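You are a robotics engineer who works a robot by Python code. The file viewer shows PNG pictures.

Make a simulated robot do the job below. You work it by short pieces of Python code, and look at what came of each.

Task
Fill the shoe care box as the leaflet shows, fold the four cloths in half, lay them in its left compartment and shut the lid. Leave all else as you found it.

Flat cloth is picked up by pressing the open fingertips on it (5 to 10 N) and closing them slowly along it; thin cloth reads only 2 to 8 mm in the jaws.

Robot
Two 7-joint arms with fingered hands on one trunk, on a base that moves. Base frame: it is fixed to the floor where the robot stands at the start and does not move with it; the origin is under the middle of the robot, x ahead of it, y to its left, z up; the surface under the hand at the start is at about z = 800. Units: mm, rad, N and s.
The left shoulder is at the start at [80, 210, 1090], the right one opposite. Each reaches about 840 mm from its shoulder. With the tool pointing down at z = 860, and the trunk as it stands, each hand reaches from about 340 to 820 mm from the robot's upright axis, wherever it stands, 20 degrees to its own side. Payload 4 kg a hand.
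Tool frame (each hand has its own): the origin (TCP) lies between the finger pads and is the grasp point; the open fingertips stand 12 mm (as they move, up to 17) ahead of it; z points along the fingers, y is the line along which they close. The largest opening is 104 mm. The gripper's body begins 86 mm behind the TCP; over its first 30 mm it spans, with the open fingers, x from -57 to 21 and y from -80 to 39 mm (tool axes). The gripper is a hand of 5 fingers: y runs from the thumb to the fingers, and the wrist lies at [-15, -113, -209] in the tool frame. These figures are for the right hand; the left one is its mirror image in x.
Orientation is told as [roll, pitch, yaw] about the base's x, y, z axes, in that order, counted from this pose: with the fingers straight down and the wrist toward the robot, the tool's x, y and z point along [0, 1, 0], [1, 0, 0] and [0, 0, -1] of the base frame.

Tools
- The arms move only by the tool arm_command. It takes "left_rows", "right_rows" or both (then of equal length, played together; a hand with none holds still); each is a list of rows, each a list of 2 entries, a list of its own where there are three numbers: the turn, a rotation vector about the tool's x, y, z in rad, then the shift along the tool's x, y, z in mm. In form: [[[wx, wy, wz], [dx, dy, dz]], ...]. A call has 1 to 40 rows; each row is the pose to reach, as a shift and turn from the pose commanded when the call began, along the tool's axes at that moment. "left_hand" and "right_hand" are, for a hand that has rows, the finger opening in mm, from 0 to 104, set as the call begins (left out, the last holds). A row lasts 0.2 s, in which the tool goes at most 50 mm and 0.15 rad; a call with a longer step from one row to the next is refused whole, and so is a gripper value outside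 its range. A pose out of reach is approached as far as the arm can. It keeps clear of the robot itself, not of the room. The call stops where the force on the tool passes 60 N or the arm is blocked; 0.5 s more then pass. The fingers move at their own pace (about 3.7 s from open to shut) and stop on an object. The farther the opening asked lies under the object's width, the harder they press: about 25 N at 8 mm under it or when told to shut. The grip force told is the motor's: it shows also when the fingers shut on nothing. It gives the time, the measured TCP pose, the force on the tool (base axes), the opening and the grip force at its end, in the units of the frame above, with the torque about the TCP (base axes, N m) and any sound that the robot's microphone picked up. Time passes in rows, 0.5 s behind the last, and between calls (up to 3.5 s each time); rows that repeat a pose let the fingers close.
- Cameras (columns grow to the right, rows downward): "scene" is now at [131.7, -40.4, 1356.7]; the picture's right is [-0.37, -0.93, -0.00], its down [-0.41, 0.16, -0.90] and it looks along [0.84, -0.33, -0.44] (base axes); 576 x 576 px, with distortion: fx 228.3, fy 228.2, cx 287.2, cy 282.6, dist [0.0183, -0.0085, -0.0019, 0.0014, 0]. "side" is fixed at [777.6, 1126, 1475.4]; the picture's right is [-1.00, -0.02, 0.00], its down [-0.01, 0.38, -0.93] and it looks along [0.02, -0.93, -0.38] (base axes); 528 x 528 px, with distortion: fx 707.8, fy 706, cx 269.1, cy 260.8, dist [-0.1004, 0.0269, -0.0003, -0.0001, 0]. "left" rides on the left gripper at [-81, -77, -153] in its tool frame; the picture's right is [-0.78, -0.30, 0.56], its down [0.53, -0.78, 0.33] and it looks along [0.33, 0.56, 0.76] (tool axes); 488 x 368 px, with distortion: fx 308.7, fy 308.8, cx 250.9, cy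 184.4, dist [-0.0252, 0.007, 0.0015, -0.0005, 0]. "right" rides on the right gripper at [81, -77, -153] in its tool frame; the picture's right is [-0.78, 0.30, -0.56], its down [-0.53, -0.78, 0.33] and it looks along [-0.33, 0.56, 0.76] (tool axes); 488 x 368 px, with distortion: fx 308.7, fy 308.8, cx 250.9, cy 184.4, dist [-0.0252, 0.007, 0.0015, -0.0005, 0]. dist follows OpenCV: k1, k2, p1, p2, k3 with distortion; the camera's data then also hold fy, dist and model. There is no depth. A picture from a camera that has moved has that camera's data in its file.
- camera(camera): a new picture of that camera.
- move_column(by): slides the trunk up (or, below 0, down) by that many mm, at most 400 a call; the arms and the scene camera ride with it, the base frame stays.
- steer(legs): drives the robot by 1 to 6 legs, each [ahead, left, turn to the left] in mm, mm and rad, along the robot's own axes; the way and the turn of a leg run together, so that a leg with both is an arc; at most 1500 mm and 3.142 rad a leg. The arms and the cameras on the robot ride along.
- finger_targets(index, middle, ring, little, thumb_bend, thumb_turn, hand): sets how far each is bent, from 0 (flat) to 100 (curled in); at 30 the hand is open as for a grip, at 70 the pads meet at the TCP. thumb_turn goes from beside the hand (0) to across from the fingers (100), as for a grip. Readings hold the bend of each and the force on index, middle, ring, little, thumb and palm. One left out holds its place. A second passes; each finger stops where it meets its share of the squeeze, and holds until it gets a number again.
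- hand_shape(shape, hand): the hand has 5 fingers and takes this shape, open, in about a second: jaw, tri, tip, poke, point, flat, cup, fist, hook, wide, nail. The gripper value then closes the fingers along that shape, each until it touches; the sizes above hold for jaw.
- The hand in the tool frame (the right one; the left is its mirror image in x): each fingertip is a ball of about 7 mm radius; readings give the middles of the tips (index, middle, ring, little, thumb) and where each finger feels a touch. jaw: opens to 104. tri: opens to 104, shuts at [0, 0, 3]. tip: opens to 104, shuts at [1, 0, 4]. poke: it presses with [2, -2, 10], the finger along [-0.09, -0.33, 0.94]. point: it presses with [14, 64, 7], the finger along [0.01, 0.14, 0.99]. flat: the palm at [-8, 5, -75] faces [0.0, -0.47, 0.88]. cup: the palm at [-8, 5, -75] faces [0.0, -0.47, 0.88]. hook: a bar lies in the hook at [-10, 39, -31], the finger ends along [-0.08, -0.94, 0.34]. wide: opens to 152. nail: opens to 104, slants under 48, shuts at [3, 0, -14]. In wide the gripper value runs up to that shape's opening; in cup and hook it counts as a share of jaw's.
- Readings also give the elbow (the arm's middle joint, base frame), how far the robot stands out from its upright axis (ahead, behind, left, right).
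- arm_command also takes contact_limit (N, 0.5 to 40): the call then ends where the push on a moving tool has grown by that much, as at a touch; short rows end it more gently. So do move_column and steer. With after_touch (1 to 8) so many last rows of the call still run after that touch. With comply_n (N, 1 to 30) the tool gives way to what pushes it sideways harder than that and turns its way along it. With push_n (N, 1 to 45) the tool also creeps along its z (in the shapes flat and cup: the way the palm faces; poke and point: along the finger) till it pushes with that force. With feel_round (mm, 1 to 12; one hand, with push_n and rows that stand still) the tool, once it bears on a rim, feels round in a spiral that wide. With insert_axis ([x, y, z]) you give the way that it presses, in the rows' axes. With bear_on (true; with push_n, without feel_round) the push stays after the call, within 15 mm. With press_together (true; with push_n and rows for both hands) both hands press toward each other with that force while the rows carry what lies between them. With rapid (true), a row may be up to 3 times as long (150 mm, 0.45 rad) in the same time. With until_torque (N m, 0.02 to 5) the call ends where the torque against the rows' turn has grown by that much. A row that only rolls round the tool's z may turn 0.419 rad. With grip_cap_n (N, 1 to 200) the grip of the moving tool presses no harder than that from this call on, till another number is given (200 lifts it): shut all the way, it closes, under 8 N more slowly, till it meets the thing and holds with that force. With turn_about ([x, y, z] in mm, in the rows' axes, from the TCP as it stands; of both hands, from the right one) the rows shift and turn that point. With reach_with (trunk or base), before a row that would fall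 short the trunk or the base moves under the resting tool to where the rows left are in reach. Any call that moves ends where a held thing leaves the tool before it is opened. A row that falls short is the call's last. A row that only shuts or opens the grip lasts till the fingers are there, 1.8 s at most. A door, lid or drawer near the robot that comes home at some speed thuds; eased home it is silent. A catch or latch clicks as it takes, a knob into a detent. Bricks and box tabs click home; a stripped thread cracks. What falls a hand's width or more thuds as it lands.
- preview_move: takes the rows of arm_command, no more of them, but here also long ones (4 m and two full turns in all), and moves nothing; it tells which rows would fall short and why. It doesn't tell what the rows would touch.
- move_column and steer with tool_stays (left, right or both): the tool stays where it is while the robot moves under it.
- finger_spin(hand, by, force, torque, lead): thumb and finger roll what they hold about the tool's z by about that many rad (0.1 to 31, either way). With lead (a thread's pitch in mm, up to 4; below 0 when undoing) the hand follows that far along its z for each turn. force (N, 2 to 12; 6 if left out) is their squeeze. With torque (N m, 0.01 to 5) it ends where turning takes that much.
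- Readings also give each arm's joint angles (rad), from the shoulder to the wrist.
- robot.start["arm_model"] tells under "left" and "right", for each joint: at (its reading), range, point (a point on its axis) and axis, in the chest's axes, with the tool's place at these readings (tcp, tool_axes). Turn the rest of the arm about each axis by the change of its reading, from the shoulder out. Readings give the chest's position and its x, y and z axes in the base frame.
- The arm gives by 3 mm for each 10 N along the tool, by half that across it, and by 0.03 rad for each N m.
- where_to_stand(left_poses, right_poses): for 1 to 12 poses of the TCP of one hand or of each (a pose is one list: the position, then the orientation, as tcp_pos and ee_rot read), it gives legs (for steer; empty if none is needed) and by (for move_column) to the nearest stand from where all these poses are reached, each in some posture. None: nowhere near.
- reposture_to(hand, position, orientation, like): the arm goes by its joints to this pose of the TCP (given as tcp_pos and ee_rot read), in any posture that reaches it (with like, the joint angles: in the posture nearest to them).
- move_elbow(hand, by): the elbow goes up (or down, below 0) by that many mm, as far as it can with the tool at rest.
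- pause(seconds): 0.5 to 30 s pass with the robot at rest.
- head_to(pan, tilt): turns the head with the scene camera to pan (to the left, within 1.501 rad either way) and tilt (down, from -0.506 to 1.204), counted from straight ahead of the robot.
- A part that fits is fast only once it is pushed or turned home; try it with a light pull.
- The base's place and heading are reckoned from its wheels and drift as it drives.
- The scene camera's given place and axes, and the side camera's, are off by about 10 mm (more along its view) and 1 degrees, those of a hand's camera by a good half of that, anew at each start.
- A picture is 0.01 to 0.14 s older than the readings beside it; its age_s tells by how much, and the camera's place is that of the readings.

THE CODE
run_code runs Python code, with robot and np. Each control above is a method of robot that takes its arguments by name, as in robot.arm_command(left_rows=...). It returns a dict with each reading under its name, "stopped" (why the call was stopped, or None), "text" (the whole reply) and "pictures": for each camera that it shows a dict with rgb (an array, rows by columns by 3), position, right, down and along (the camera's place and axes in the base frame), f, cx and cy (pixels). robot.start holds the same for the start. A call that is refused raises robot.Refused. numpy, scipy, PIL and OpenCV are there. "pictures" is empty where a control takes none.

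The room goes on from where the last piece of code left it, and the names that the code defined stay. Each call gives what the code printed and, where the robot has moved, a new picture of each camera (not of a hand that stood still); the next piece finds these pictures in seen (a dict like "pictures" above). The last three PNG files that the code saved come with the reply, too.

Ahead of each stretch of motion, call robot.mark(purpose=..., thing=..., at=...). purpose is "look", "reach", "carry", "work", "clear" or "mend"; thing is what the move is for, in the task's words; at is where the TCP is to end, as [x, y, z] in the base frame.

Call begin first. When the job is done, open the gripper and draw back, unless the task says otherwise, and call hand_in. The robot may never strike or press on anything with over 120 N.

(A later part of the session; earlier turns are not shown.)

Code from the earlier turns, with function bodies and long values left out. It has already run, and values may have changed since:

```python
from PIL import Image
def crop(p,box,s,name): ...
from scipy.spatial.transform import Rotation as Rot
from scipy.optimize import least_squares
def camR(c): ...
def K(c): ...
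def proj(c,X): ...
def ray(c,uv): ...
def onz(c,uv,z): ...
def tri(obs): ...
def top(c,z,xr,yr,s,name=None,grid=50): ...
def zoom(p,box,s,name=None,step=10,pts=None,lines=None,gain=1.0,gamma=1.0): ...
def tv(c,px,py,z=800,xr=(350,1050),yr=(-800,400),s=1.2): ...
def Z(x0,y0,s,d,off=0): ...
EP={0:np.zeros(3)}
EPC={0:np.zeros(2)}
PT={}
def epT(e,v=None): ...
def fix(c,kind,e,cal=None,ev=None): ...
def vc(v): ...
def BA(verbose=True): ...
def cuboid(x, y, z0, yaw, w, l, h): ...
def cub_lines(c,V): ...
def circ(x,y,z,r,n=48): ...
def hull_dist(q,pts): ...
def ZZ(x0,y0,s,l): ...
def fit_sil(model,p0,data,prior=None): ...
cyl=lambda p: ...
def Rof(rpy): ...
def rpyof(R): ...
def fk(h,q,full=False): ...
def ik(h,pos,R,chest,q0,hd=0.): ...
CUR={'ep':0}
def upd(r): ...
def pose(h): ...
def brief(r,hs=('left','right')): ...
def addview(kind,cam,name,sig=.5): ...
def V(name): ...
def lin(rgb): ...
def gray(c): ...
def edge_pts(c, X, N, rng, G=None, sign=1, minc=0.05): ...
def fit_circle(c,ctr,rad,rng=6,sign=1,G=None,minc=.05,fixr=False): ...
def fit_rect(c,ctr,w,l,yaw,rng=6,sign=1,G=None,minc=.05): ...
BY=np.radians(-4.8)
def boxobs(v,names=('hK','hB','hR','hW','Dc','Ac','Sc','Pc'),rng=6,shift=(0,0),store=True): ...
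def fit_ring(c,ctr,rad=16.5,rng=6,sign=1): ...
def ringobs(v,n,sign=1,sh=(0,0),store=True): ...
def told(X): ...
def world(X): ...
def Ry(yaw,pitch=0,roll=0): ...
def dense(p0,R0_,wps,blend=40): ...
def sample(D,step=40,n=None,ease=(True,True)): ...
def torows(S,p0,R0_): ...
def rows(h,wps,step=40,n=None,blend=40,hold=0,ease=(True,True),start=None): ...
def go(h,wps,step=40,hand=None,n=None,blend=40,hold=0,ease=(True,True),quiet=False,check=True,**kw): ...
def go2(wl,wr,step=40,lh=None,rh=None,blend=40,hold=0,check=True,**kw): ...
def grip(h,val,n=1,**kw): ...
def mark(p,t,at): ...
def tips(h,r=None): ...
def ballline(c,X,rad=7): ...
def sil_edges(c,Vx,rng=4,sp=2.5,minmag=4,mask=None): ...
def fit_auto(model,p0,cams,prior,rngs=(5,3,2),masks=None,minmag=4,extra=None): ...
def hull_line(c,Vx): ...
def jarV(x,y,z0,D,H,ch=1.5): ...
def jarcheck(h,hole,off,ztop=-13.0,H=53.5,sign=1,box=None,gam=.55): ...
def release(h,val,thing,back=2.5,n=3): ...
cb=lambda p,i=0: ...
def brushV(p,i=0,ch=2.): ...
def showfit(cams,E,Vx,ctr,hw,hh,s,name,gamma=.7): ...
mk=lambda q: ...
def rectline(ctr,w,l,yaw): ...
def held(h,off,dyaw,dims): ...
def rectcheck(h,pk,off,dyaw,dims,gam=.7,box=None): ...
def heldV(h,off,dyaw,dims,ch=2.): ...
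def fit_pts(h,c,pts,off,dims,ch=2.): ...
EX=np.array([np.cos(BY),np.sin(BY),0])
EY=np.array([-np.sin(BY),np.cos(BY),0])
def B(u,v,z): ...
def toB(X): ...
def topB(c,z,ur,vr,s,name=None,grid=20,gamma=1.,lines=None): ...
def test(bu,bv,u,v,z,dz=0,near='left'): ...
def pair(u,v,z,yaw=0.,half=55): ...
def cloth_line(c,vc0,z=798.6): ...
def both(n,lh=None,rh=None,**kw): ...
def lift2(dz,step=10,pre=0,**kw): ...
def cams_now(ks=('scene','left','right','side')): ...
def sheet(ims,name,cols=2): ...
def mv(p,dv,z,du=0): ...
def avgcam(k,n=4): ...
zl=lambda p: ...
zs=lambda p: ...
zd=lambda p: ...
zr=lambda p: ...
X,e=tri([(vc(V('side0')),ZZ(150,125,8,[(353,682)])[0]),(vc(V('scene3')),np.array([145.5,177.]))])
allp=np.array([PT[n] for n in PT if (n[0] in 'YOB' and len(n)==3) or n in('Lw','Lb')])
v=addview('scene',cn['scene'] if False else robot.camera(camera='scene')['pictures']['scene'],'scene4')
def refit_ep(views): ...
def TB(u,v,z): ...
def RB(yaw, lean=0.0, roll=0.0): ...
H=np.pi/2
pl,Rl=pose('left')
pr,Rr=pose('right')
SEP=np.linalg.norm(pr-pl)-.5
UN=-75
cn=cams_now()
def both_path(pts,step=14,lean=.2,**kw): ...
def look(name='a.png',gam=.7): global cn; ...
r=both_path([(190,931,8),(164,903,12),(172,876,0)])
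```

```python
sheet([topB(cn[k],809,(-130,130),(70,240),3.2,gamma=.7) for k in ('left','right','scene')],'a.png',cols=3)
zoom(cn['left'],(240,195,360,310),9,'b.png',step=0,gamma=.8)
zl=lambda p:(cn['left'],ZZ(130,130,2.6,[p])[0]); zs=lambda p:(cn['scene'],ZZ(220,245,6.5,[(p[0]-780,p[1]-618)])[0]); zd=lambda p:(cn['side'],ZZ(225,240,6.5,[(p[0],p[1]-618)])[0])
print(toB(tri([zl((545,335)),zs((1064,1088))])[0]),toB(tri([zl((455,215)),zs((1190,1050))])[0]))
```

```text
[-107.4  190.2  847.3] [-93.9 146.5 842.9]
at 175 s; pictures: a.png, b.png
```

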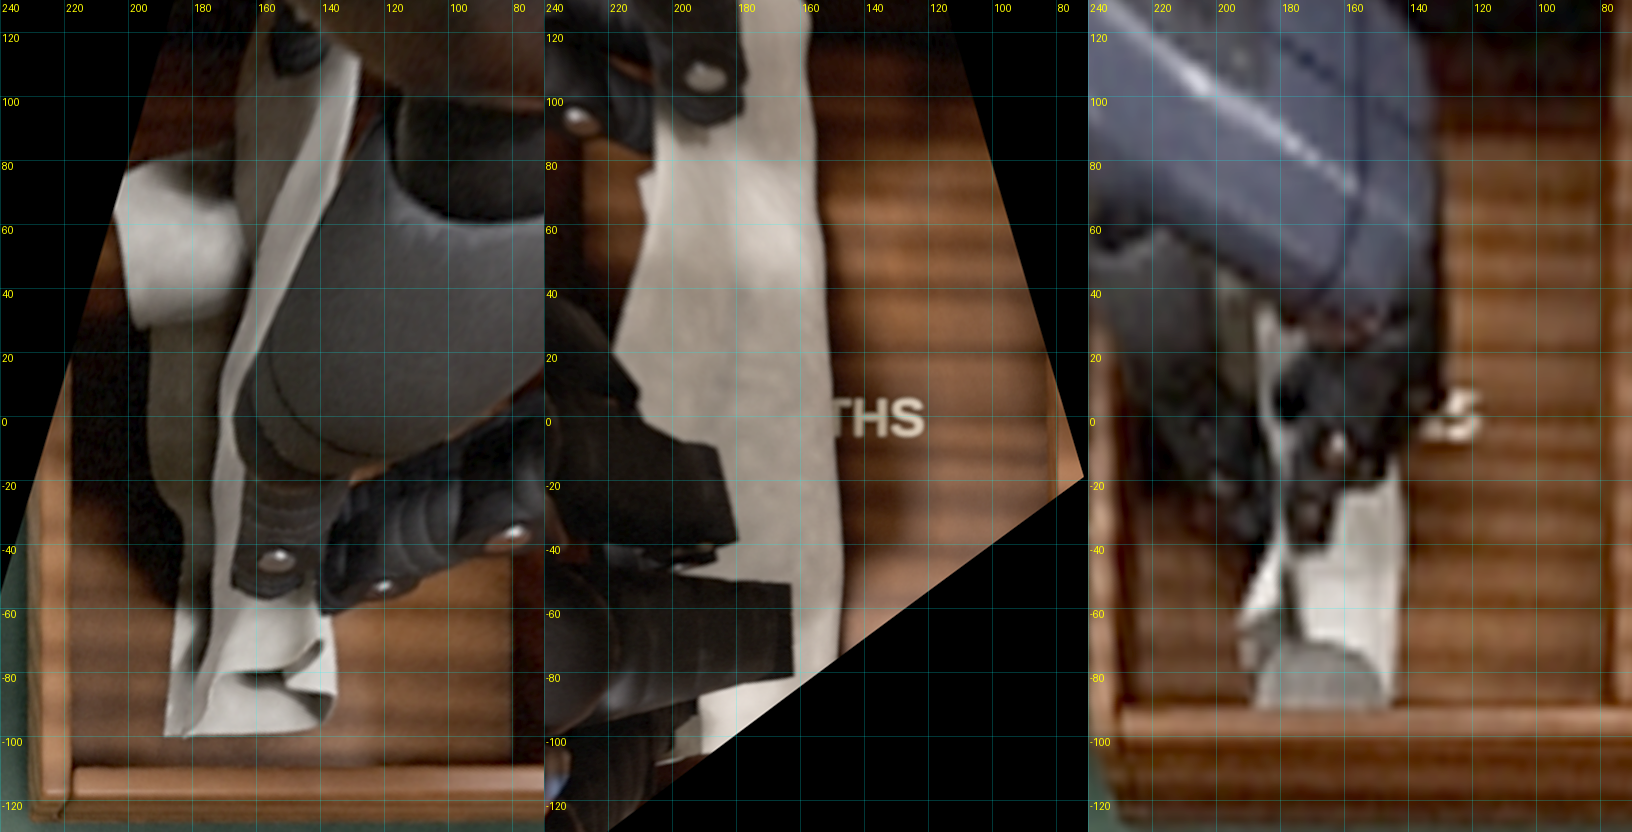

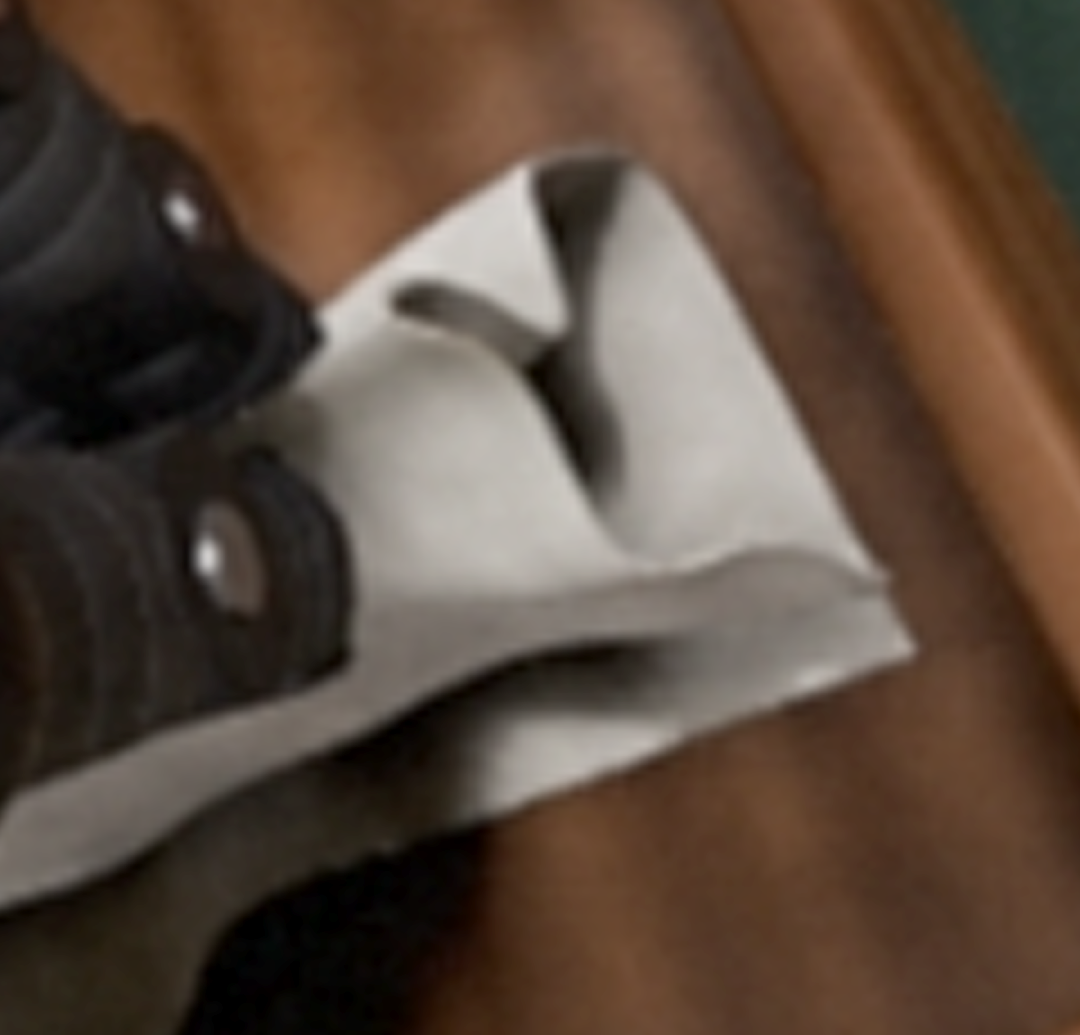

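```python
r=both_path([(150,856,12),(130,828,0)],step=12)
look()
sheet([topB(cn[k],812,(-130,130),(70,240),3.2,gamma=.7) for k in ('left','right','scene')],'b.png',cols=3)
```

```text
rows 8
t 176.5 stopped None base [277.9, -181.1, -0.093] chest [279.3, -184.5, 1094.4]
  left [731.4, -232.0, 827.5] [0.0, 0.004, -1.653] F [-0.6, 0.2, 2.1] T [0.09, -0.15, -0.01] open 0.0 grip 11.7 jaw ff [0.0, 0.0, 0.1, 0.0, 0.1, 0.0]
    tips [[-4.6, 3.1, 4.4], [10.6, 5.5, 5.2], [27.8, 0.1, 1.3], [42.8, -0.2, -11.5], [0.9, -10.2, 3.9]] q [0.431, 1.033, -1.168, 1.522, 1.377, -1.377, -0.66] elb [607.0, 121.0, 934.0]
  right [857.7, -243.4, 827.6] [-0.199, -0.002, 1.48] F [-1.5, 0.7, 2.6] T [-0.17, -0.07, 0.07] open 0.0 grip 11.4 jaw ff [0.1, 0.1, 0.1, 0.0, 0.0, 0.0]
    tips [[7.2, 2.0, 4.1], [-11.3, 1.8, 5.8], [-26.9, -0.5, 0.2], [-43.0, 2.3, -13.4], [1.0, -11.9, 3.0]] q [0.37, 1.3, -1.358, 1.127, 1.637, -1.089, -1.005] elb [587.0, -545.0, 1010.0]
  > left joints allow a turn about the tool's z of: [1.396, -1.92]
  > right joints allow a turn about the tool's z of: [1.571, -1.222]
at 177 s; pictures: scene, right, left, side, a.png, b.png
```

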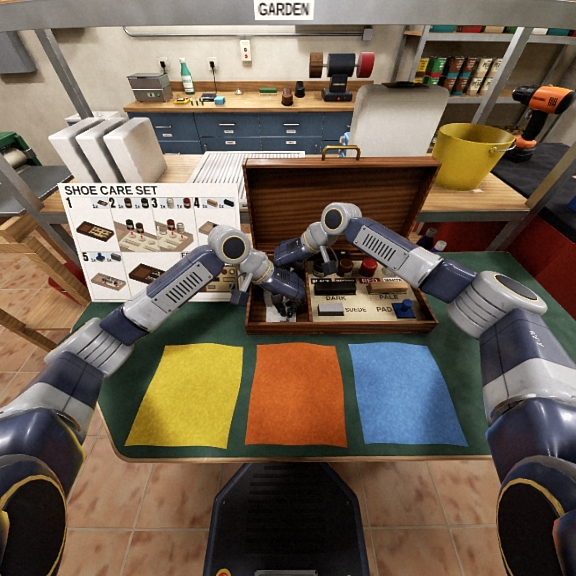

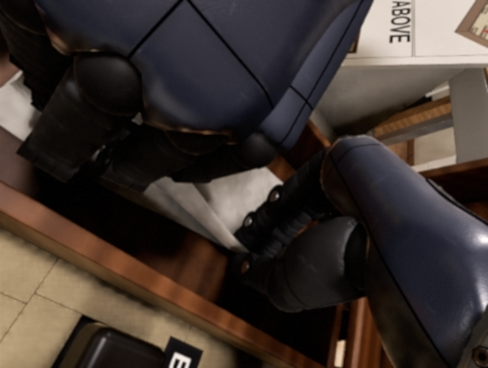

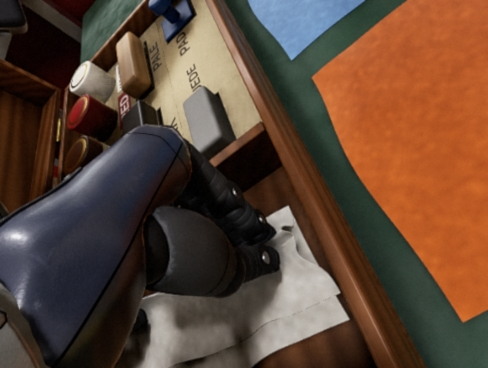

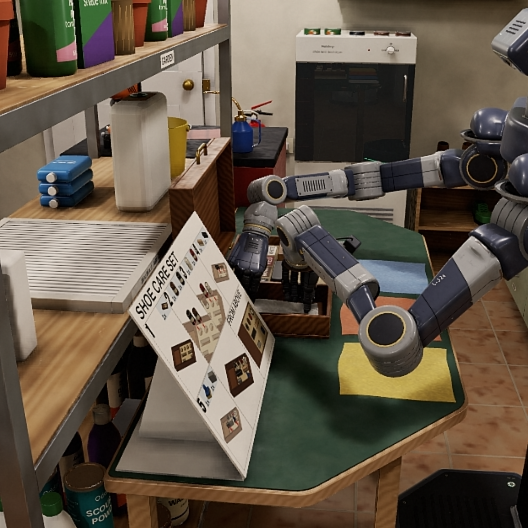

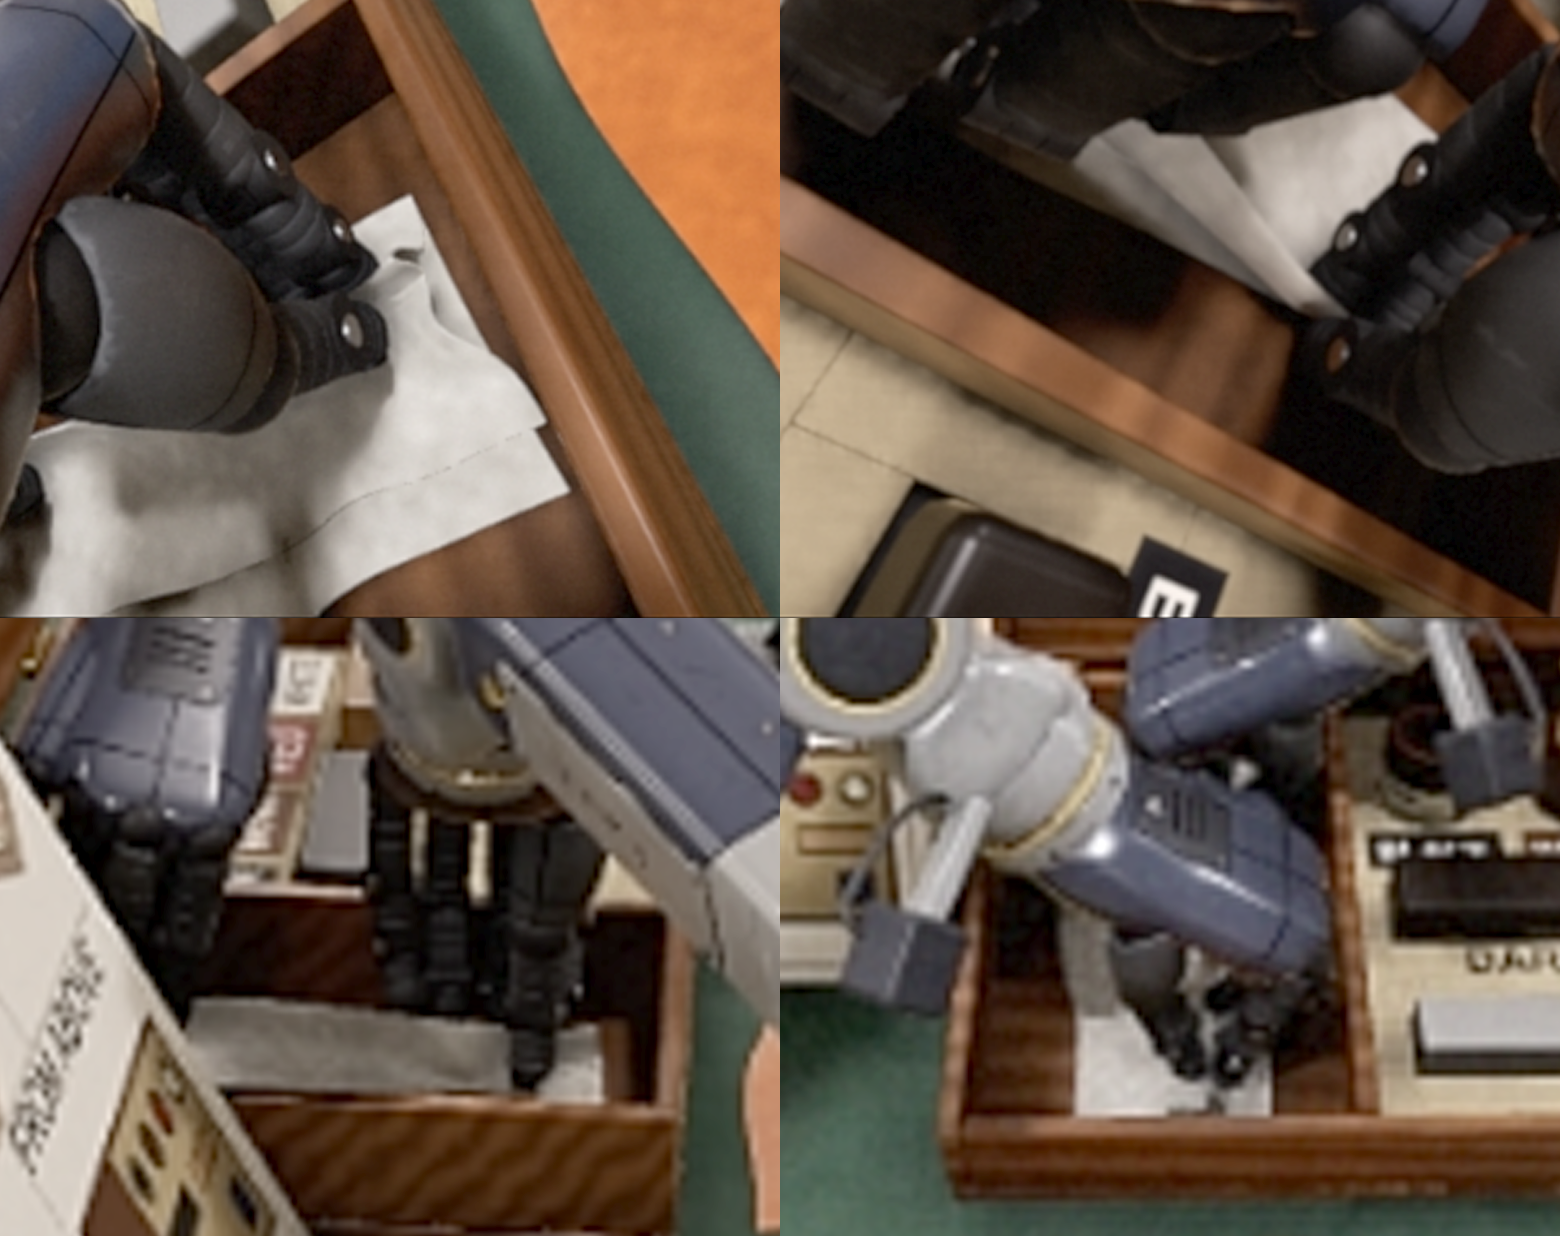

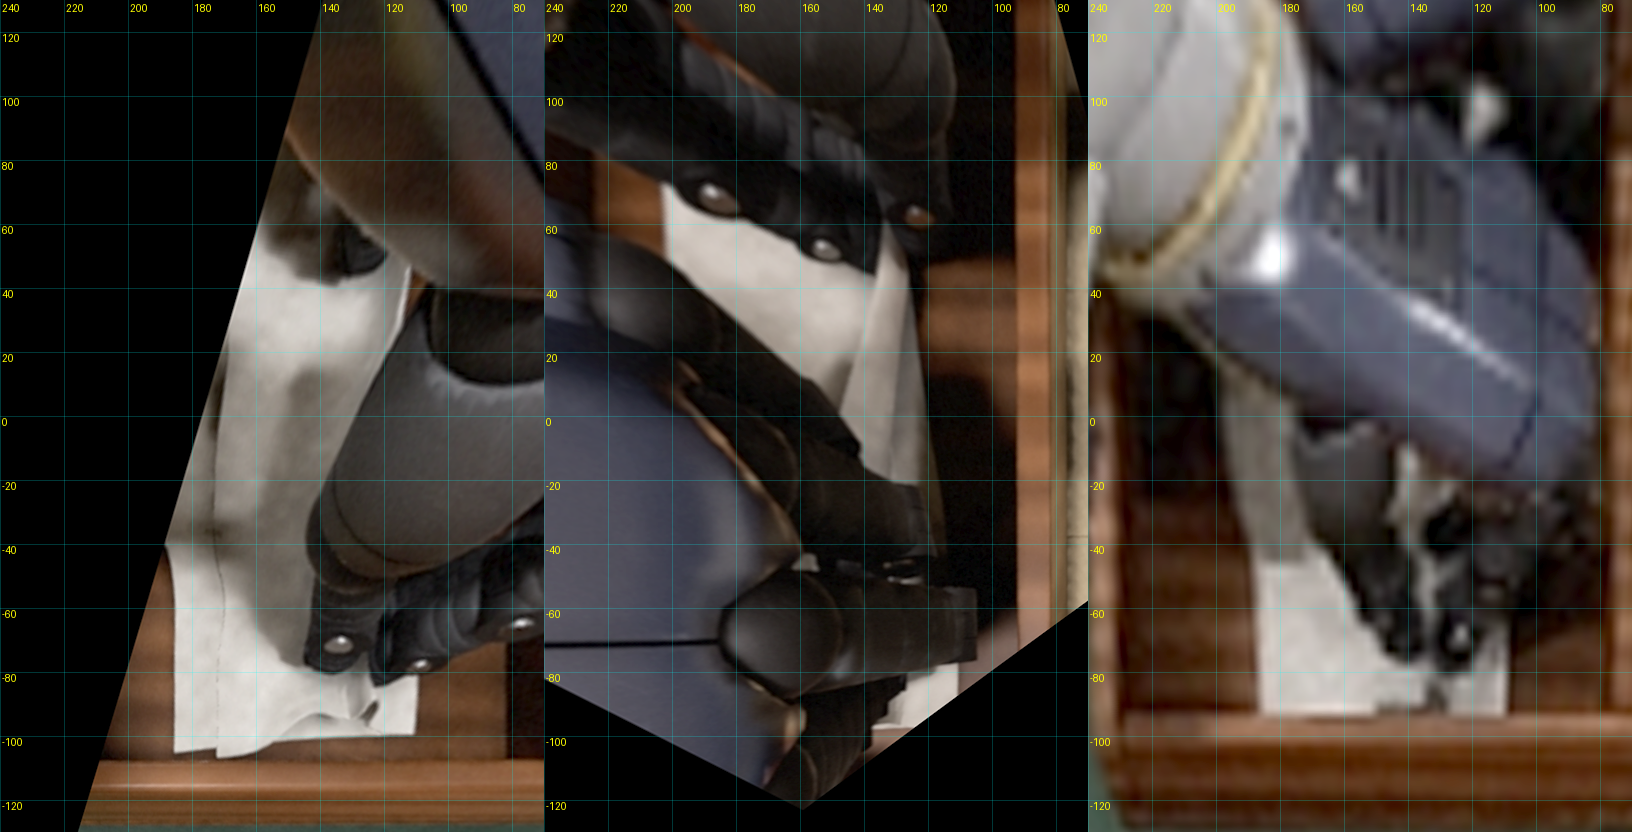

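```python
mark('clear','white cloth',TB(UN,146,890))
r=both_path([(138,824.5,3),(146,824.5,0)],step=3,lh=34,rh=34)
r=both_path([(146,900,0)],step=25)
look()
sheet([topB(cn[k],812,(-130,130),(70,240),3.2,gamma=.7) for k in ('left','right','scene')],'b.png',cols=3)
```

```text
rows 9
t 178.7 stopped None base [277.9, -181.1, -0.093] chest [279.4, -184.4, 1094.4]
  left [733.6, -216.5, 824.7] [-0.002, -0.005, -1.662] F [0.0, -1.7, 0.3] T [0.15, -0.24, -0.18] open 33.2 grip 0.0 jaw ff [0.0, 0.0, 0.1, 0.0, 0.0, 0.0]
    tips [[-5.4, 23.6, 4.2], [11.5, 23.1, 3.9], [28.2, 24.0, 1.0], [43.4, 26.5, -12.0], [-0.1, -24.6, 3.0]] q [0.478, 1.016, -1.162, 1.529, 1.391, -1.395, -0.709] elb [599.0, 130.0, 930.0]
  right [860.0, -226.0, 824.6] [-0.197, 0.007, 1.489] F [-0.2, -0.5, 2.6] T [-0.04, -0.05, 0.19] open 34.2 grip 0.0 jaw ff [0.1, 0.1, 0.0, 0.0, 0.0, 0.0]
    tips [[6.4, 24.6, 3.7], [-11.1, 24.3, 3.2], [-27.4, 24.7, 0.0], [-43.6, 26.0, -11.9], [0.3, -25.1, 2.8]] q [0.314, 1.302, -1.356, 1.093, 1.625, -1.082, -0.993] elb [595.0, -531.0, 1011.0]
  > left joints allow a turn about the tool's z of: [1.396, -1.92]
  > right joints allow a turn about the tool's z of: [1.571, -1.047]
rows 6
t 180.4 stopped None base [277.9, -181.1, -0.093] chest [279.4, -184.4, 1093.6]
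  left [732.6, -215.9, 899.8] [-0.002, 0.003, -1.653] F [-1.8, -0.3, -1.1] T [-0.12, -0.24, -0.19] open 33.0 grip 0.1 jaw ff [0.1, 0.0, 0.1, 0.0, 0.0, 0.1]
    tips [[-5.4, 23.6, 4.2], [11.5, 23.1, 3.9], [28.2, 24.0, 1.0], [43.4, 26.5, -12.0], [-0.1, -24.6, 3.0]] q [0.431, 1.171, -1.052, 1.557, 1.487, -1.51, -0.581] elb [625.0, 126.0, 968.0]
  right [859.6, -226.6, 900.6] [-0.197, 0.0, 1.489] F [0.0, -0.3, 0.8] T [0.1, 0.05, 0.07] open 34.2 grip 0.1 jaw ff [0.1, 0.0, 0.0, 0.0, 0.0, 0.0]
    tips [[6.4, 24.6, 3.7], [-11.1, 24.3, 3.2], [-27.4, 24.7, 0.0], [-43.6, 26.0, -11.9], [0.3, -25.1, 2.8]] q [0.318, 1.443, -1.297, 1.117, 1.696, -1.189, -0.923] elb [602.0, -535.0, 1050.0]
  > left joints allow a turn about the tool's z of: [1.396, -3.142]
  > right joints allow a turn about the tool's z of: [1.571, -1.047]
at 180 s; pictures: scene, right, left, side, a.png, b.png
```

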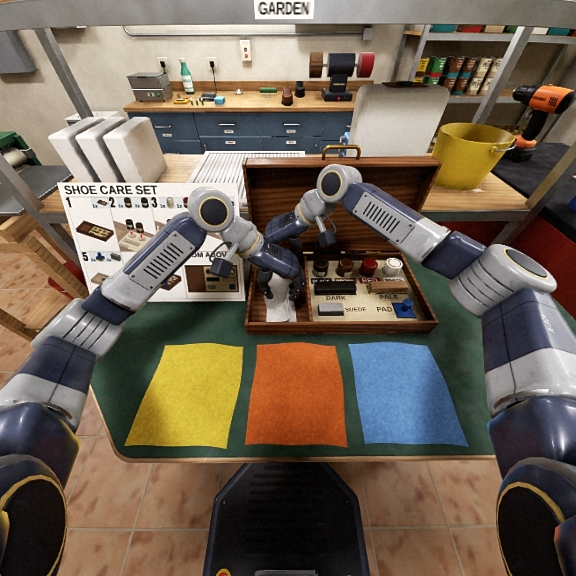

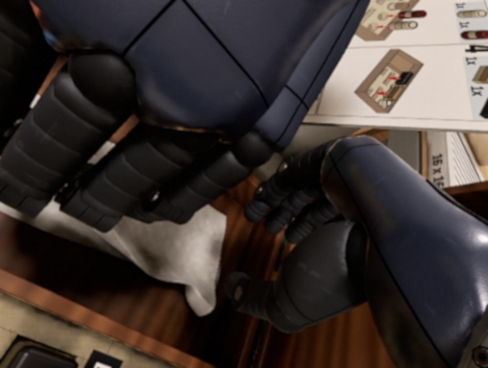

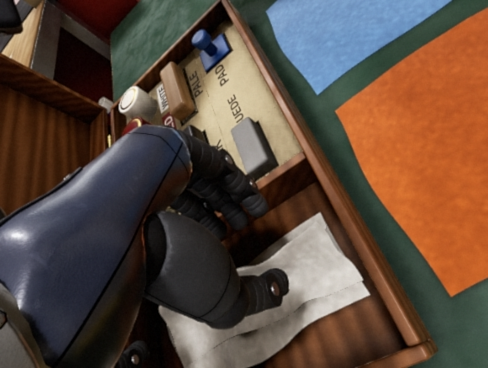

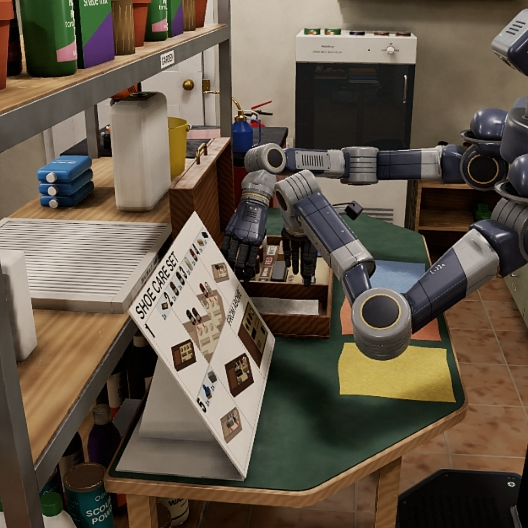

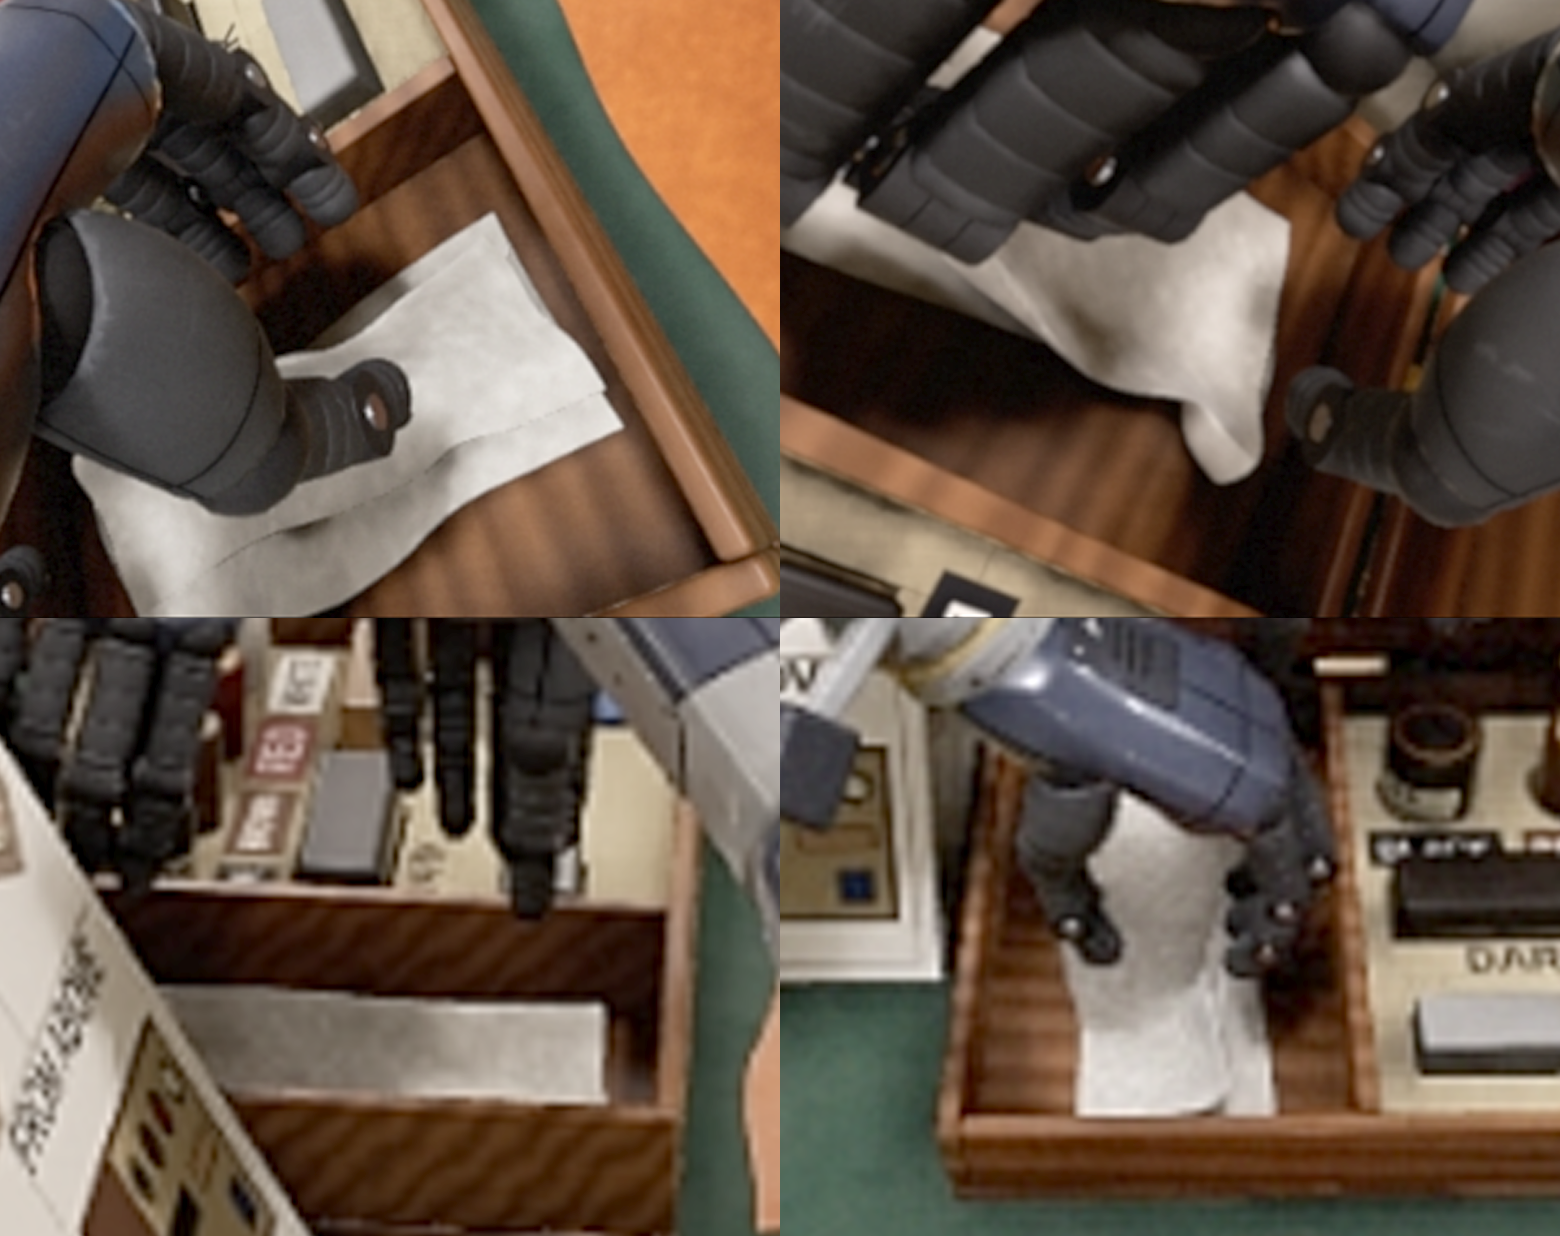

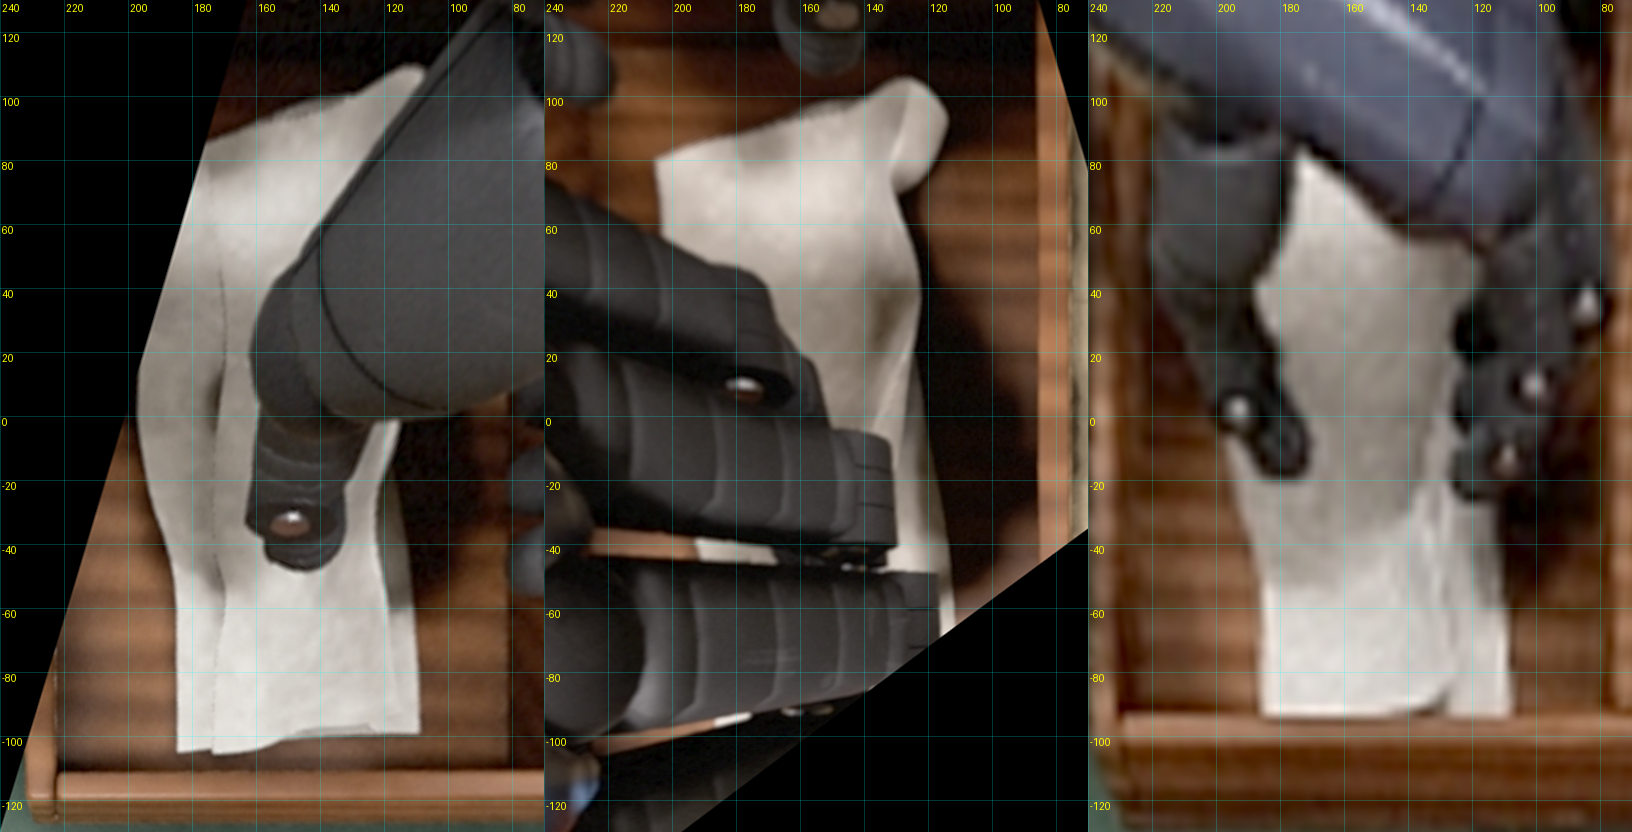

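```python
import inspect
look()
print(pose('left'), pose('right'))
```

```text
(array([ 732.6, -215.9,  899.8]), array([[ 1. , -0.1, -0. ],
       [-0.1, -1. ,  0. ],
       [-0. , -0. , -1. ]])) (array([ 859.6, -226.6,  900.6]), array([[-1. ,  0.1,  0.2],
       [ 0.1,  1. , -0. ],
       [-0.2,  0. , -1. ]]))
at 180 s; pictures: a.png
```

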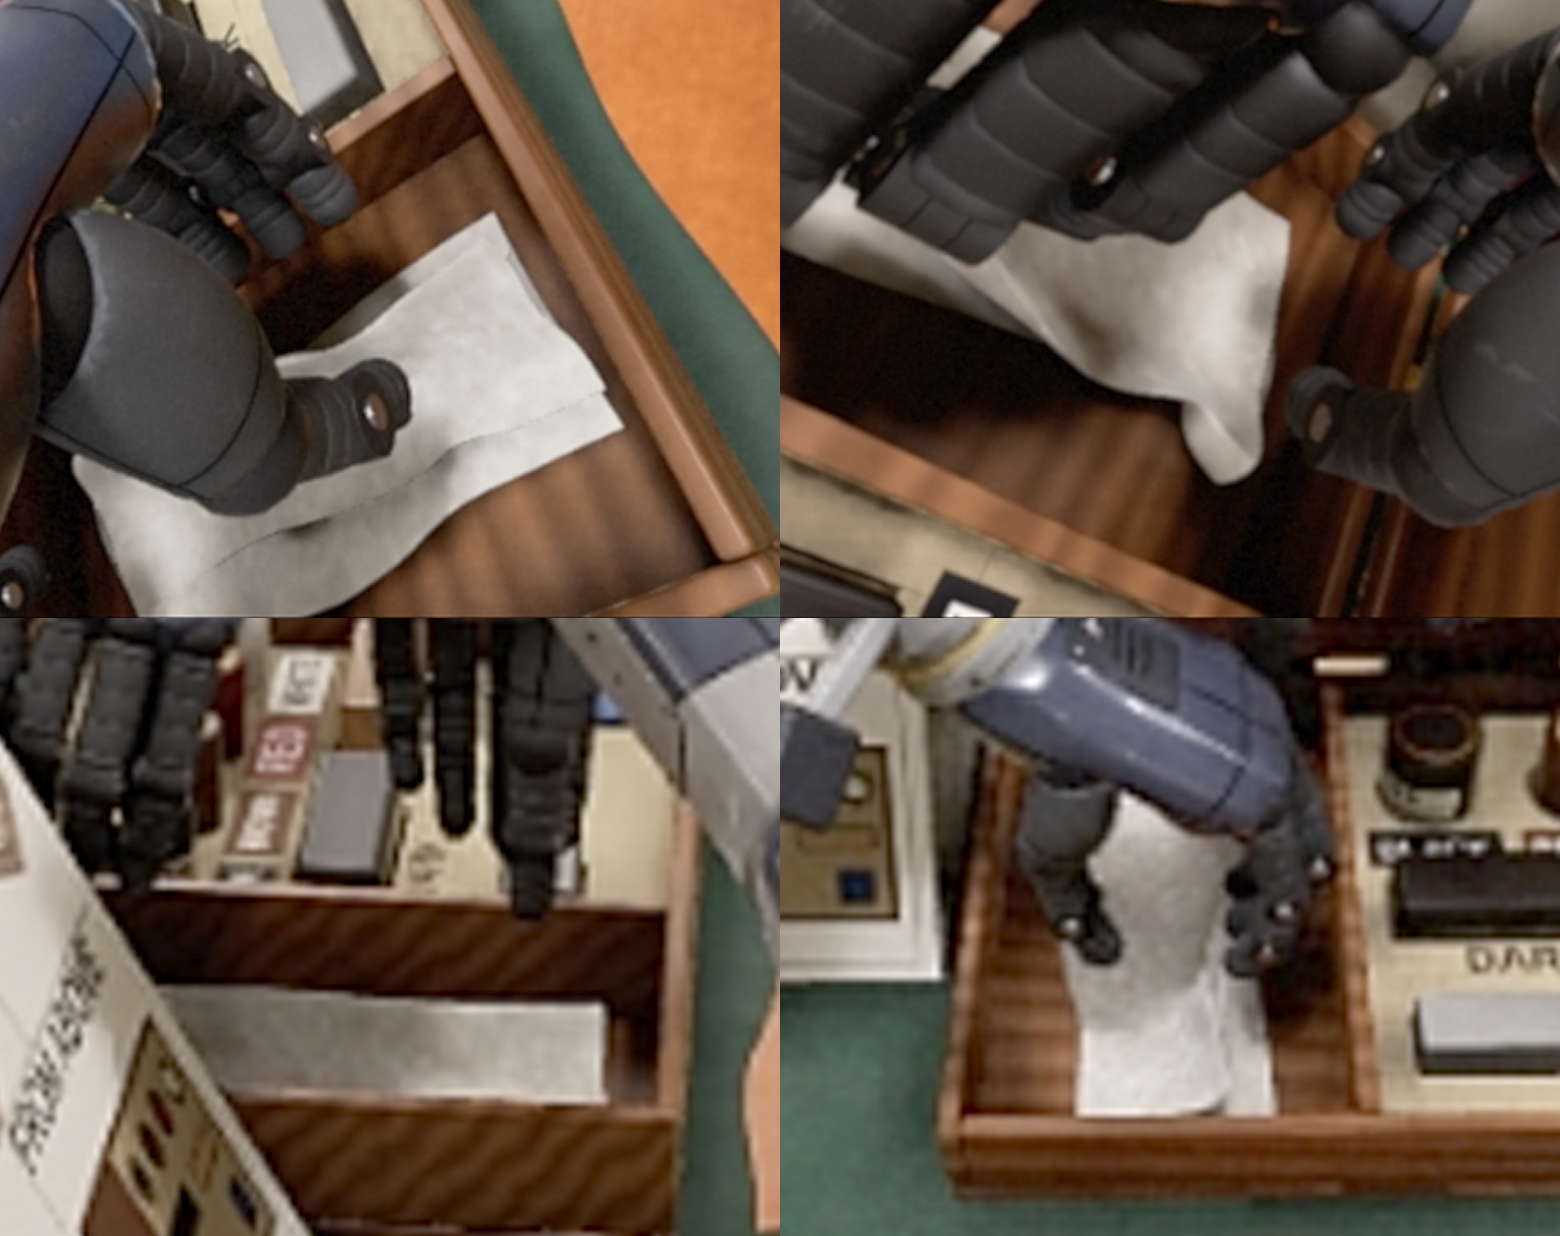

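```python
a=topB(cn['scene'],812,(-130,130),(70,235),4,gamma=.7)
b=topB(cn['left'],812,(-130,130),(70,235),4,gamma=.7)
c=topB(cn['right'],812,(-130,130),(70,235),4,gamma=.7)
im=Image.new('RGB',(a.width*3,a.height)); 
for i,x in enumerate((a,b,c)): im.paste(x,(i*a.width,0))
im.save('a.png')
Image.fromarray(cn['scene']['rgb']).resize((1152,1152),Image.LANCZOS).save('b.png')
Image.fromarray(cn['side']['rgb']).resize((1056,1056),Image.LANCZOS).save('c.png')
print(toB(cn['scene']['position']),toB(cn['left']['position']),toB(cn['right']['position']))
```

```text
[-403.3  134.  1309.8] [-156.6  220.5 1053.7] [ -63.9   68.5 1039.1]
at 180 s; pictures: a.png, b.png, c.png
```

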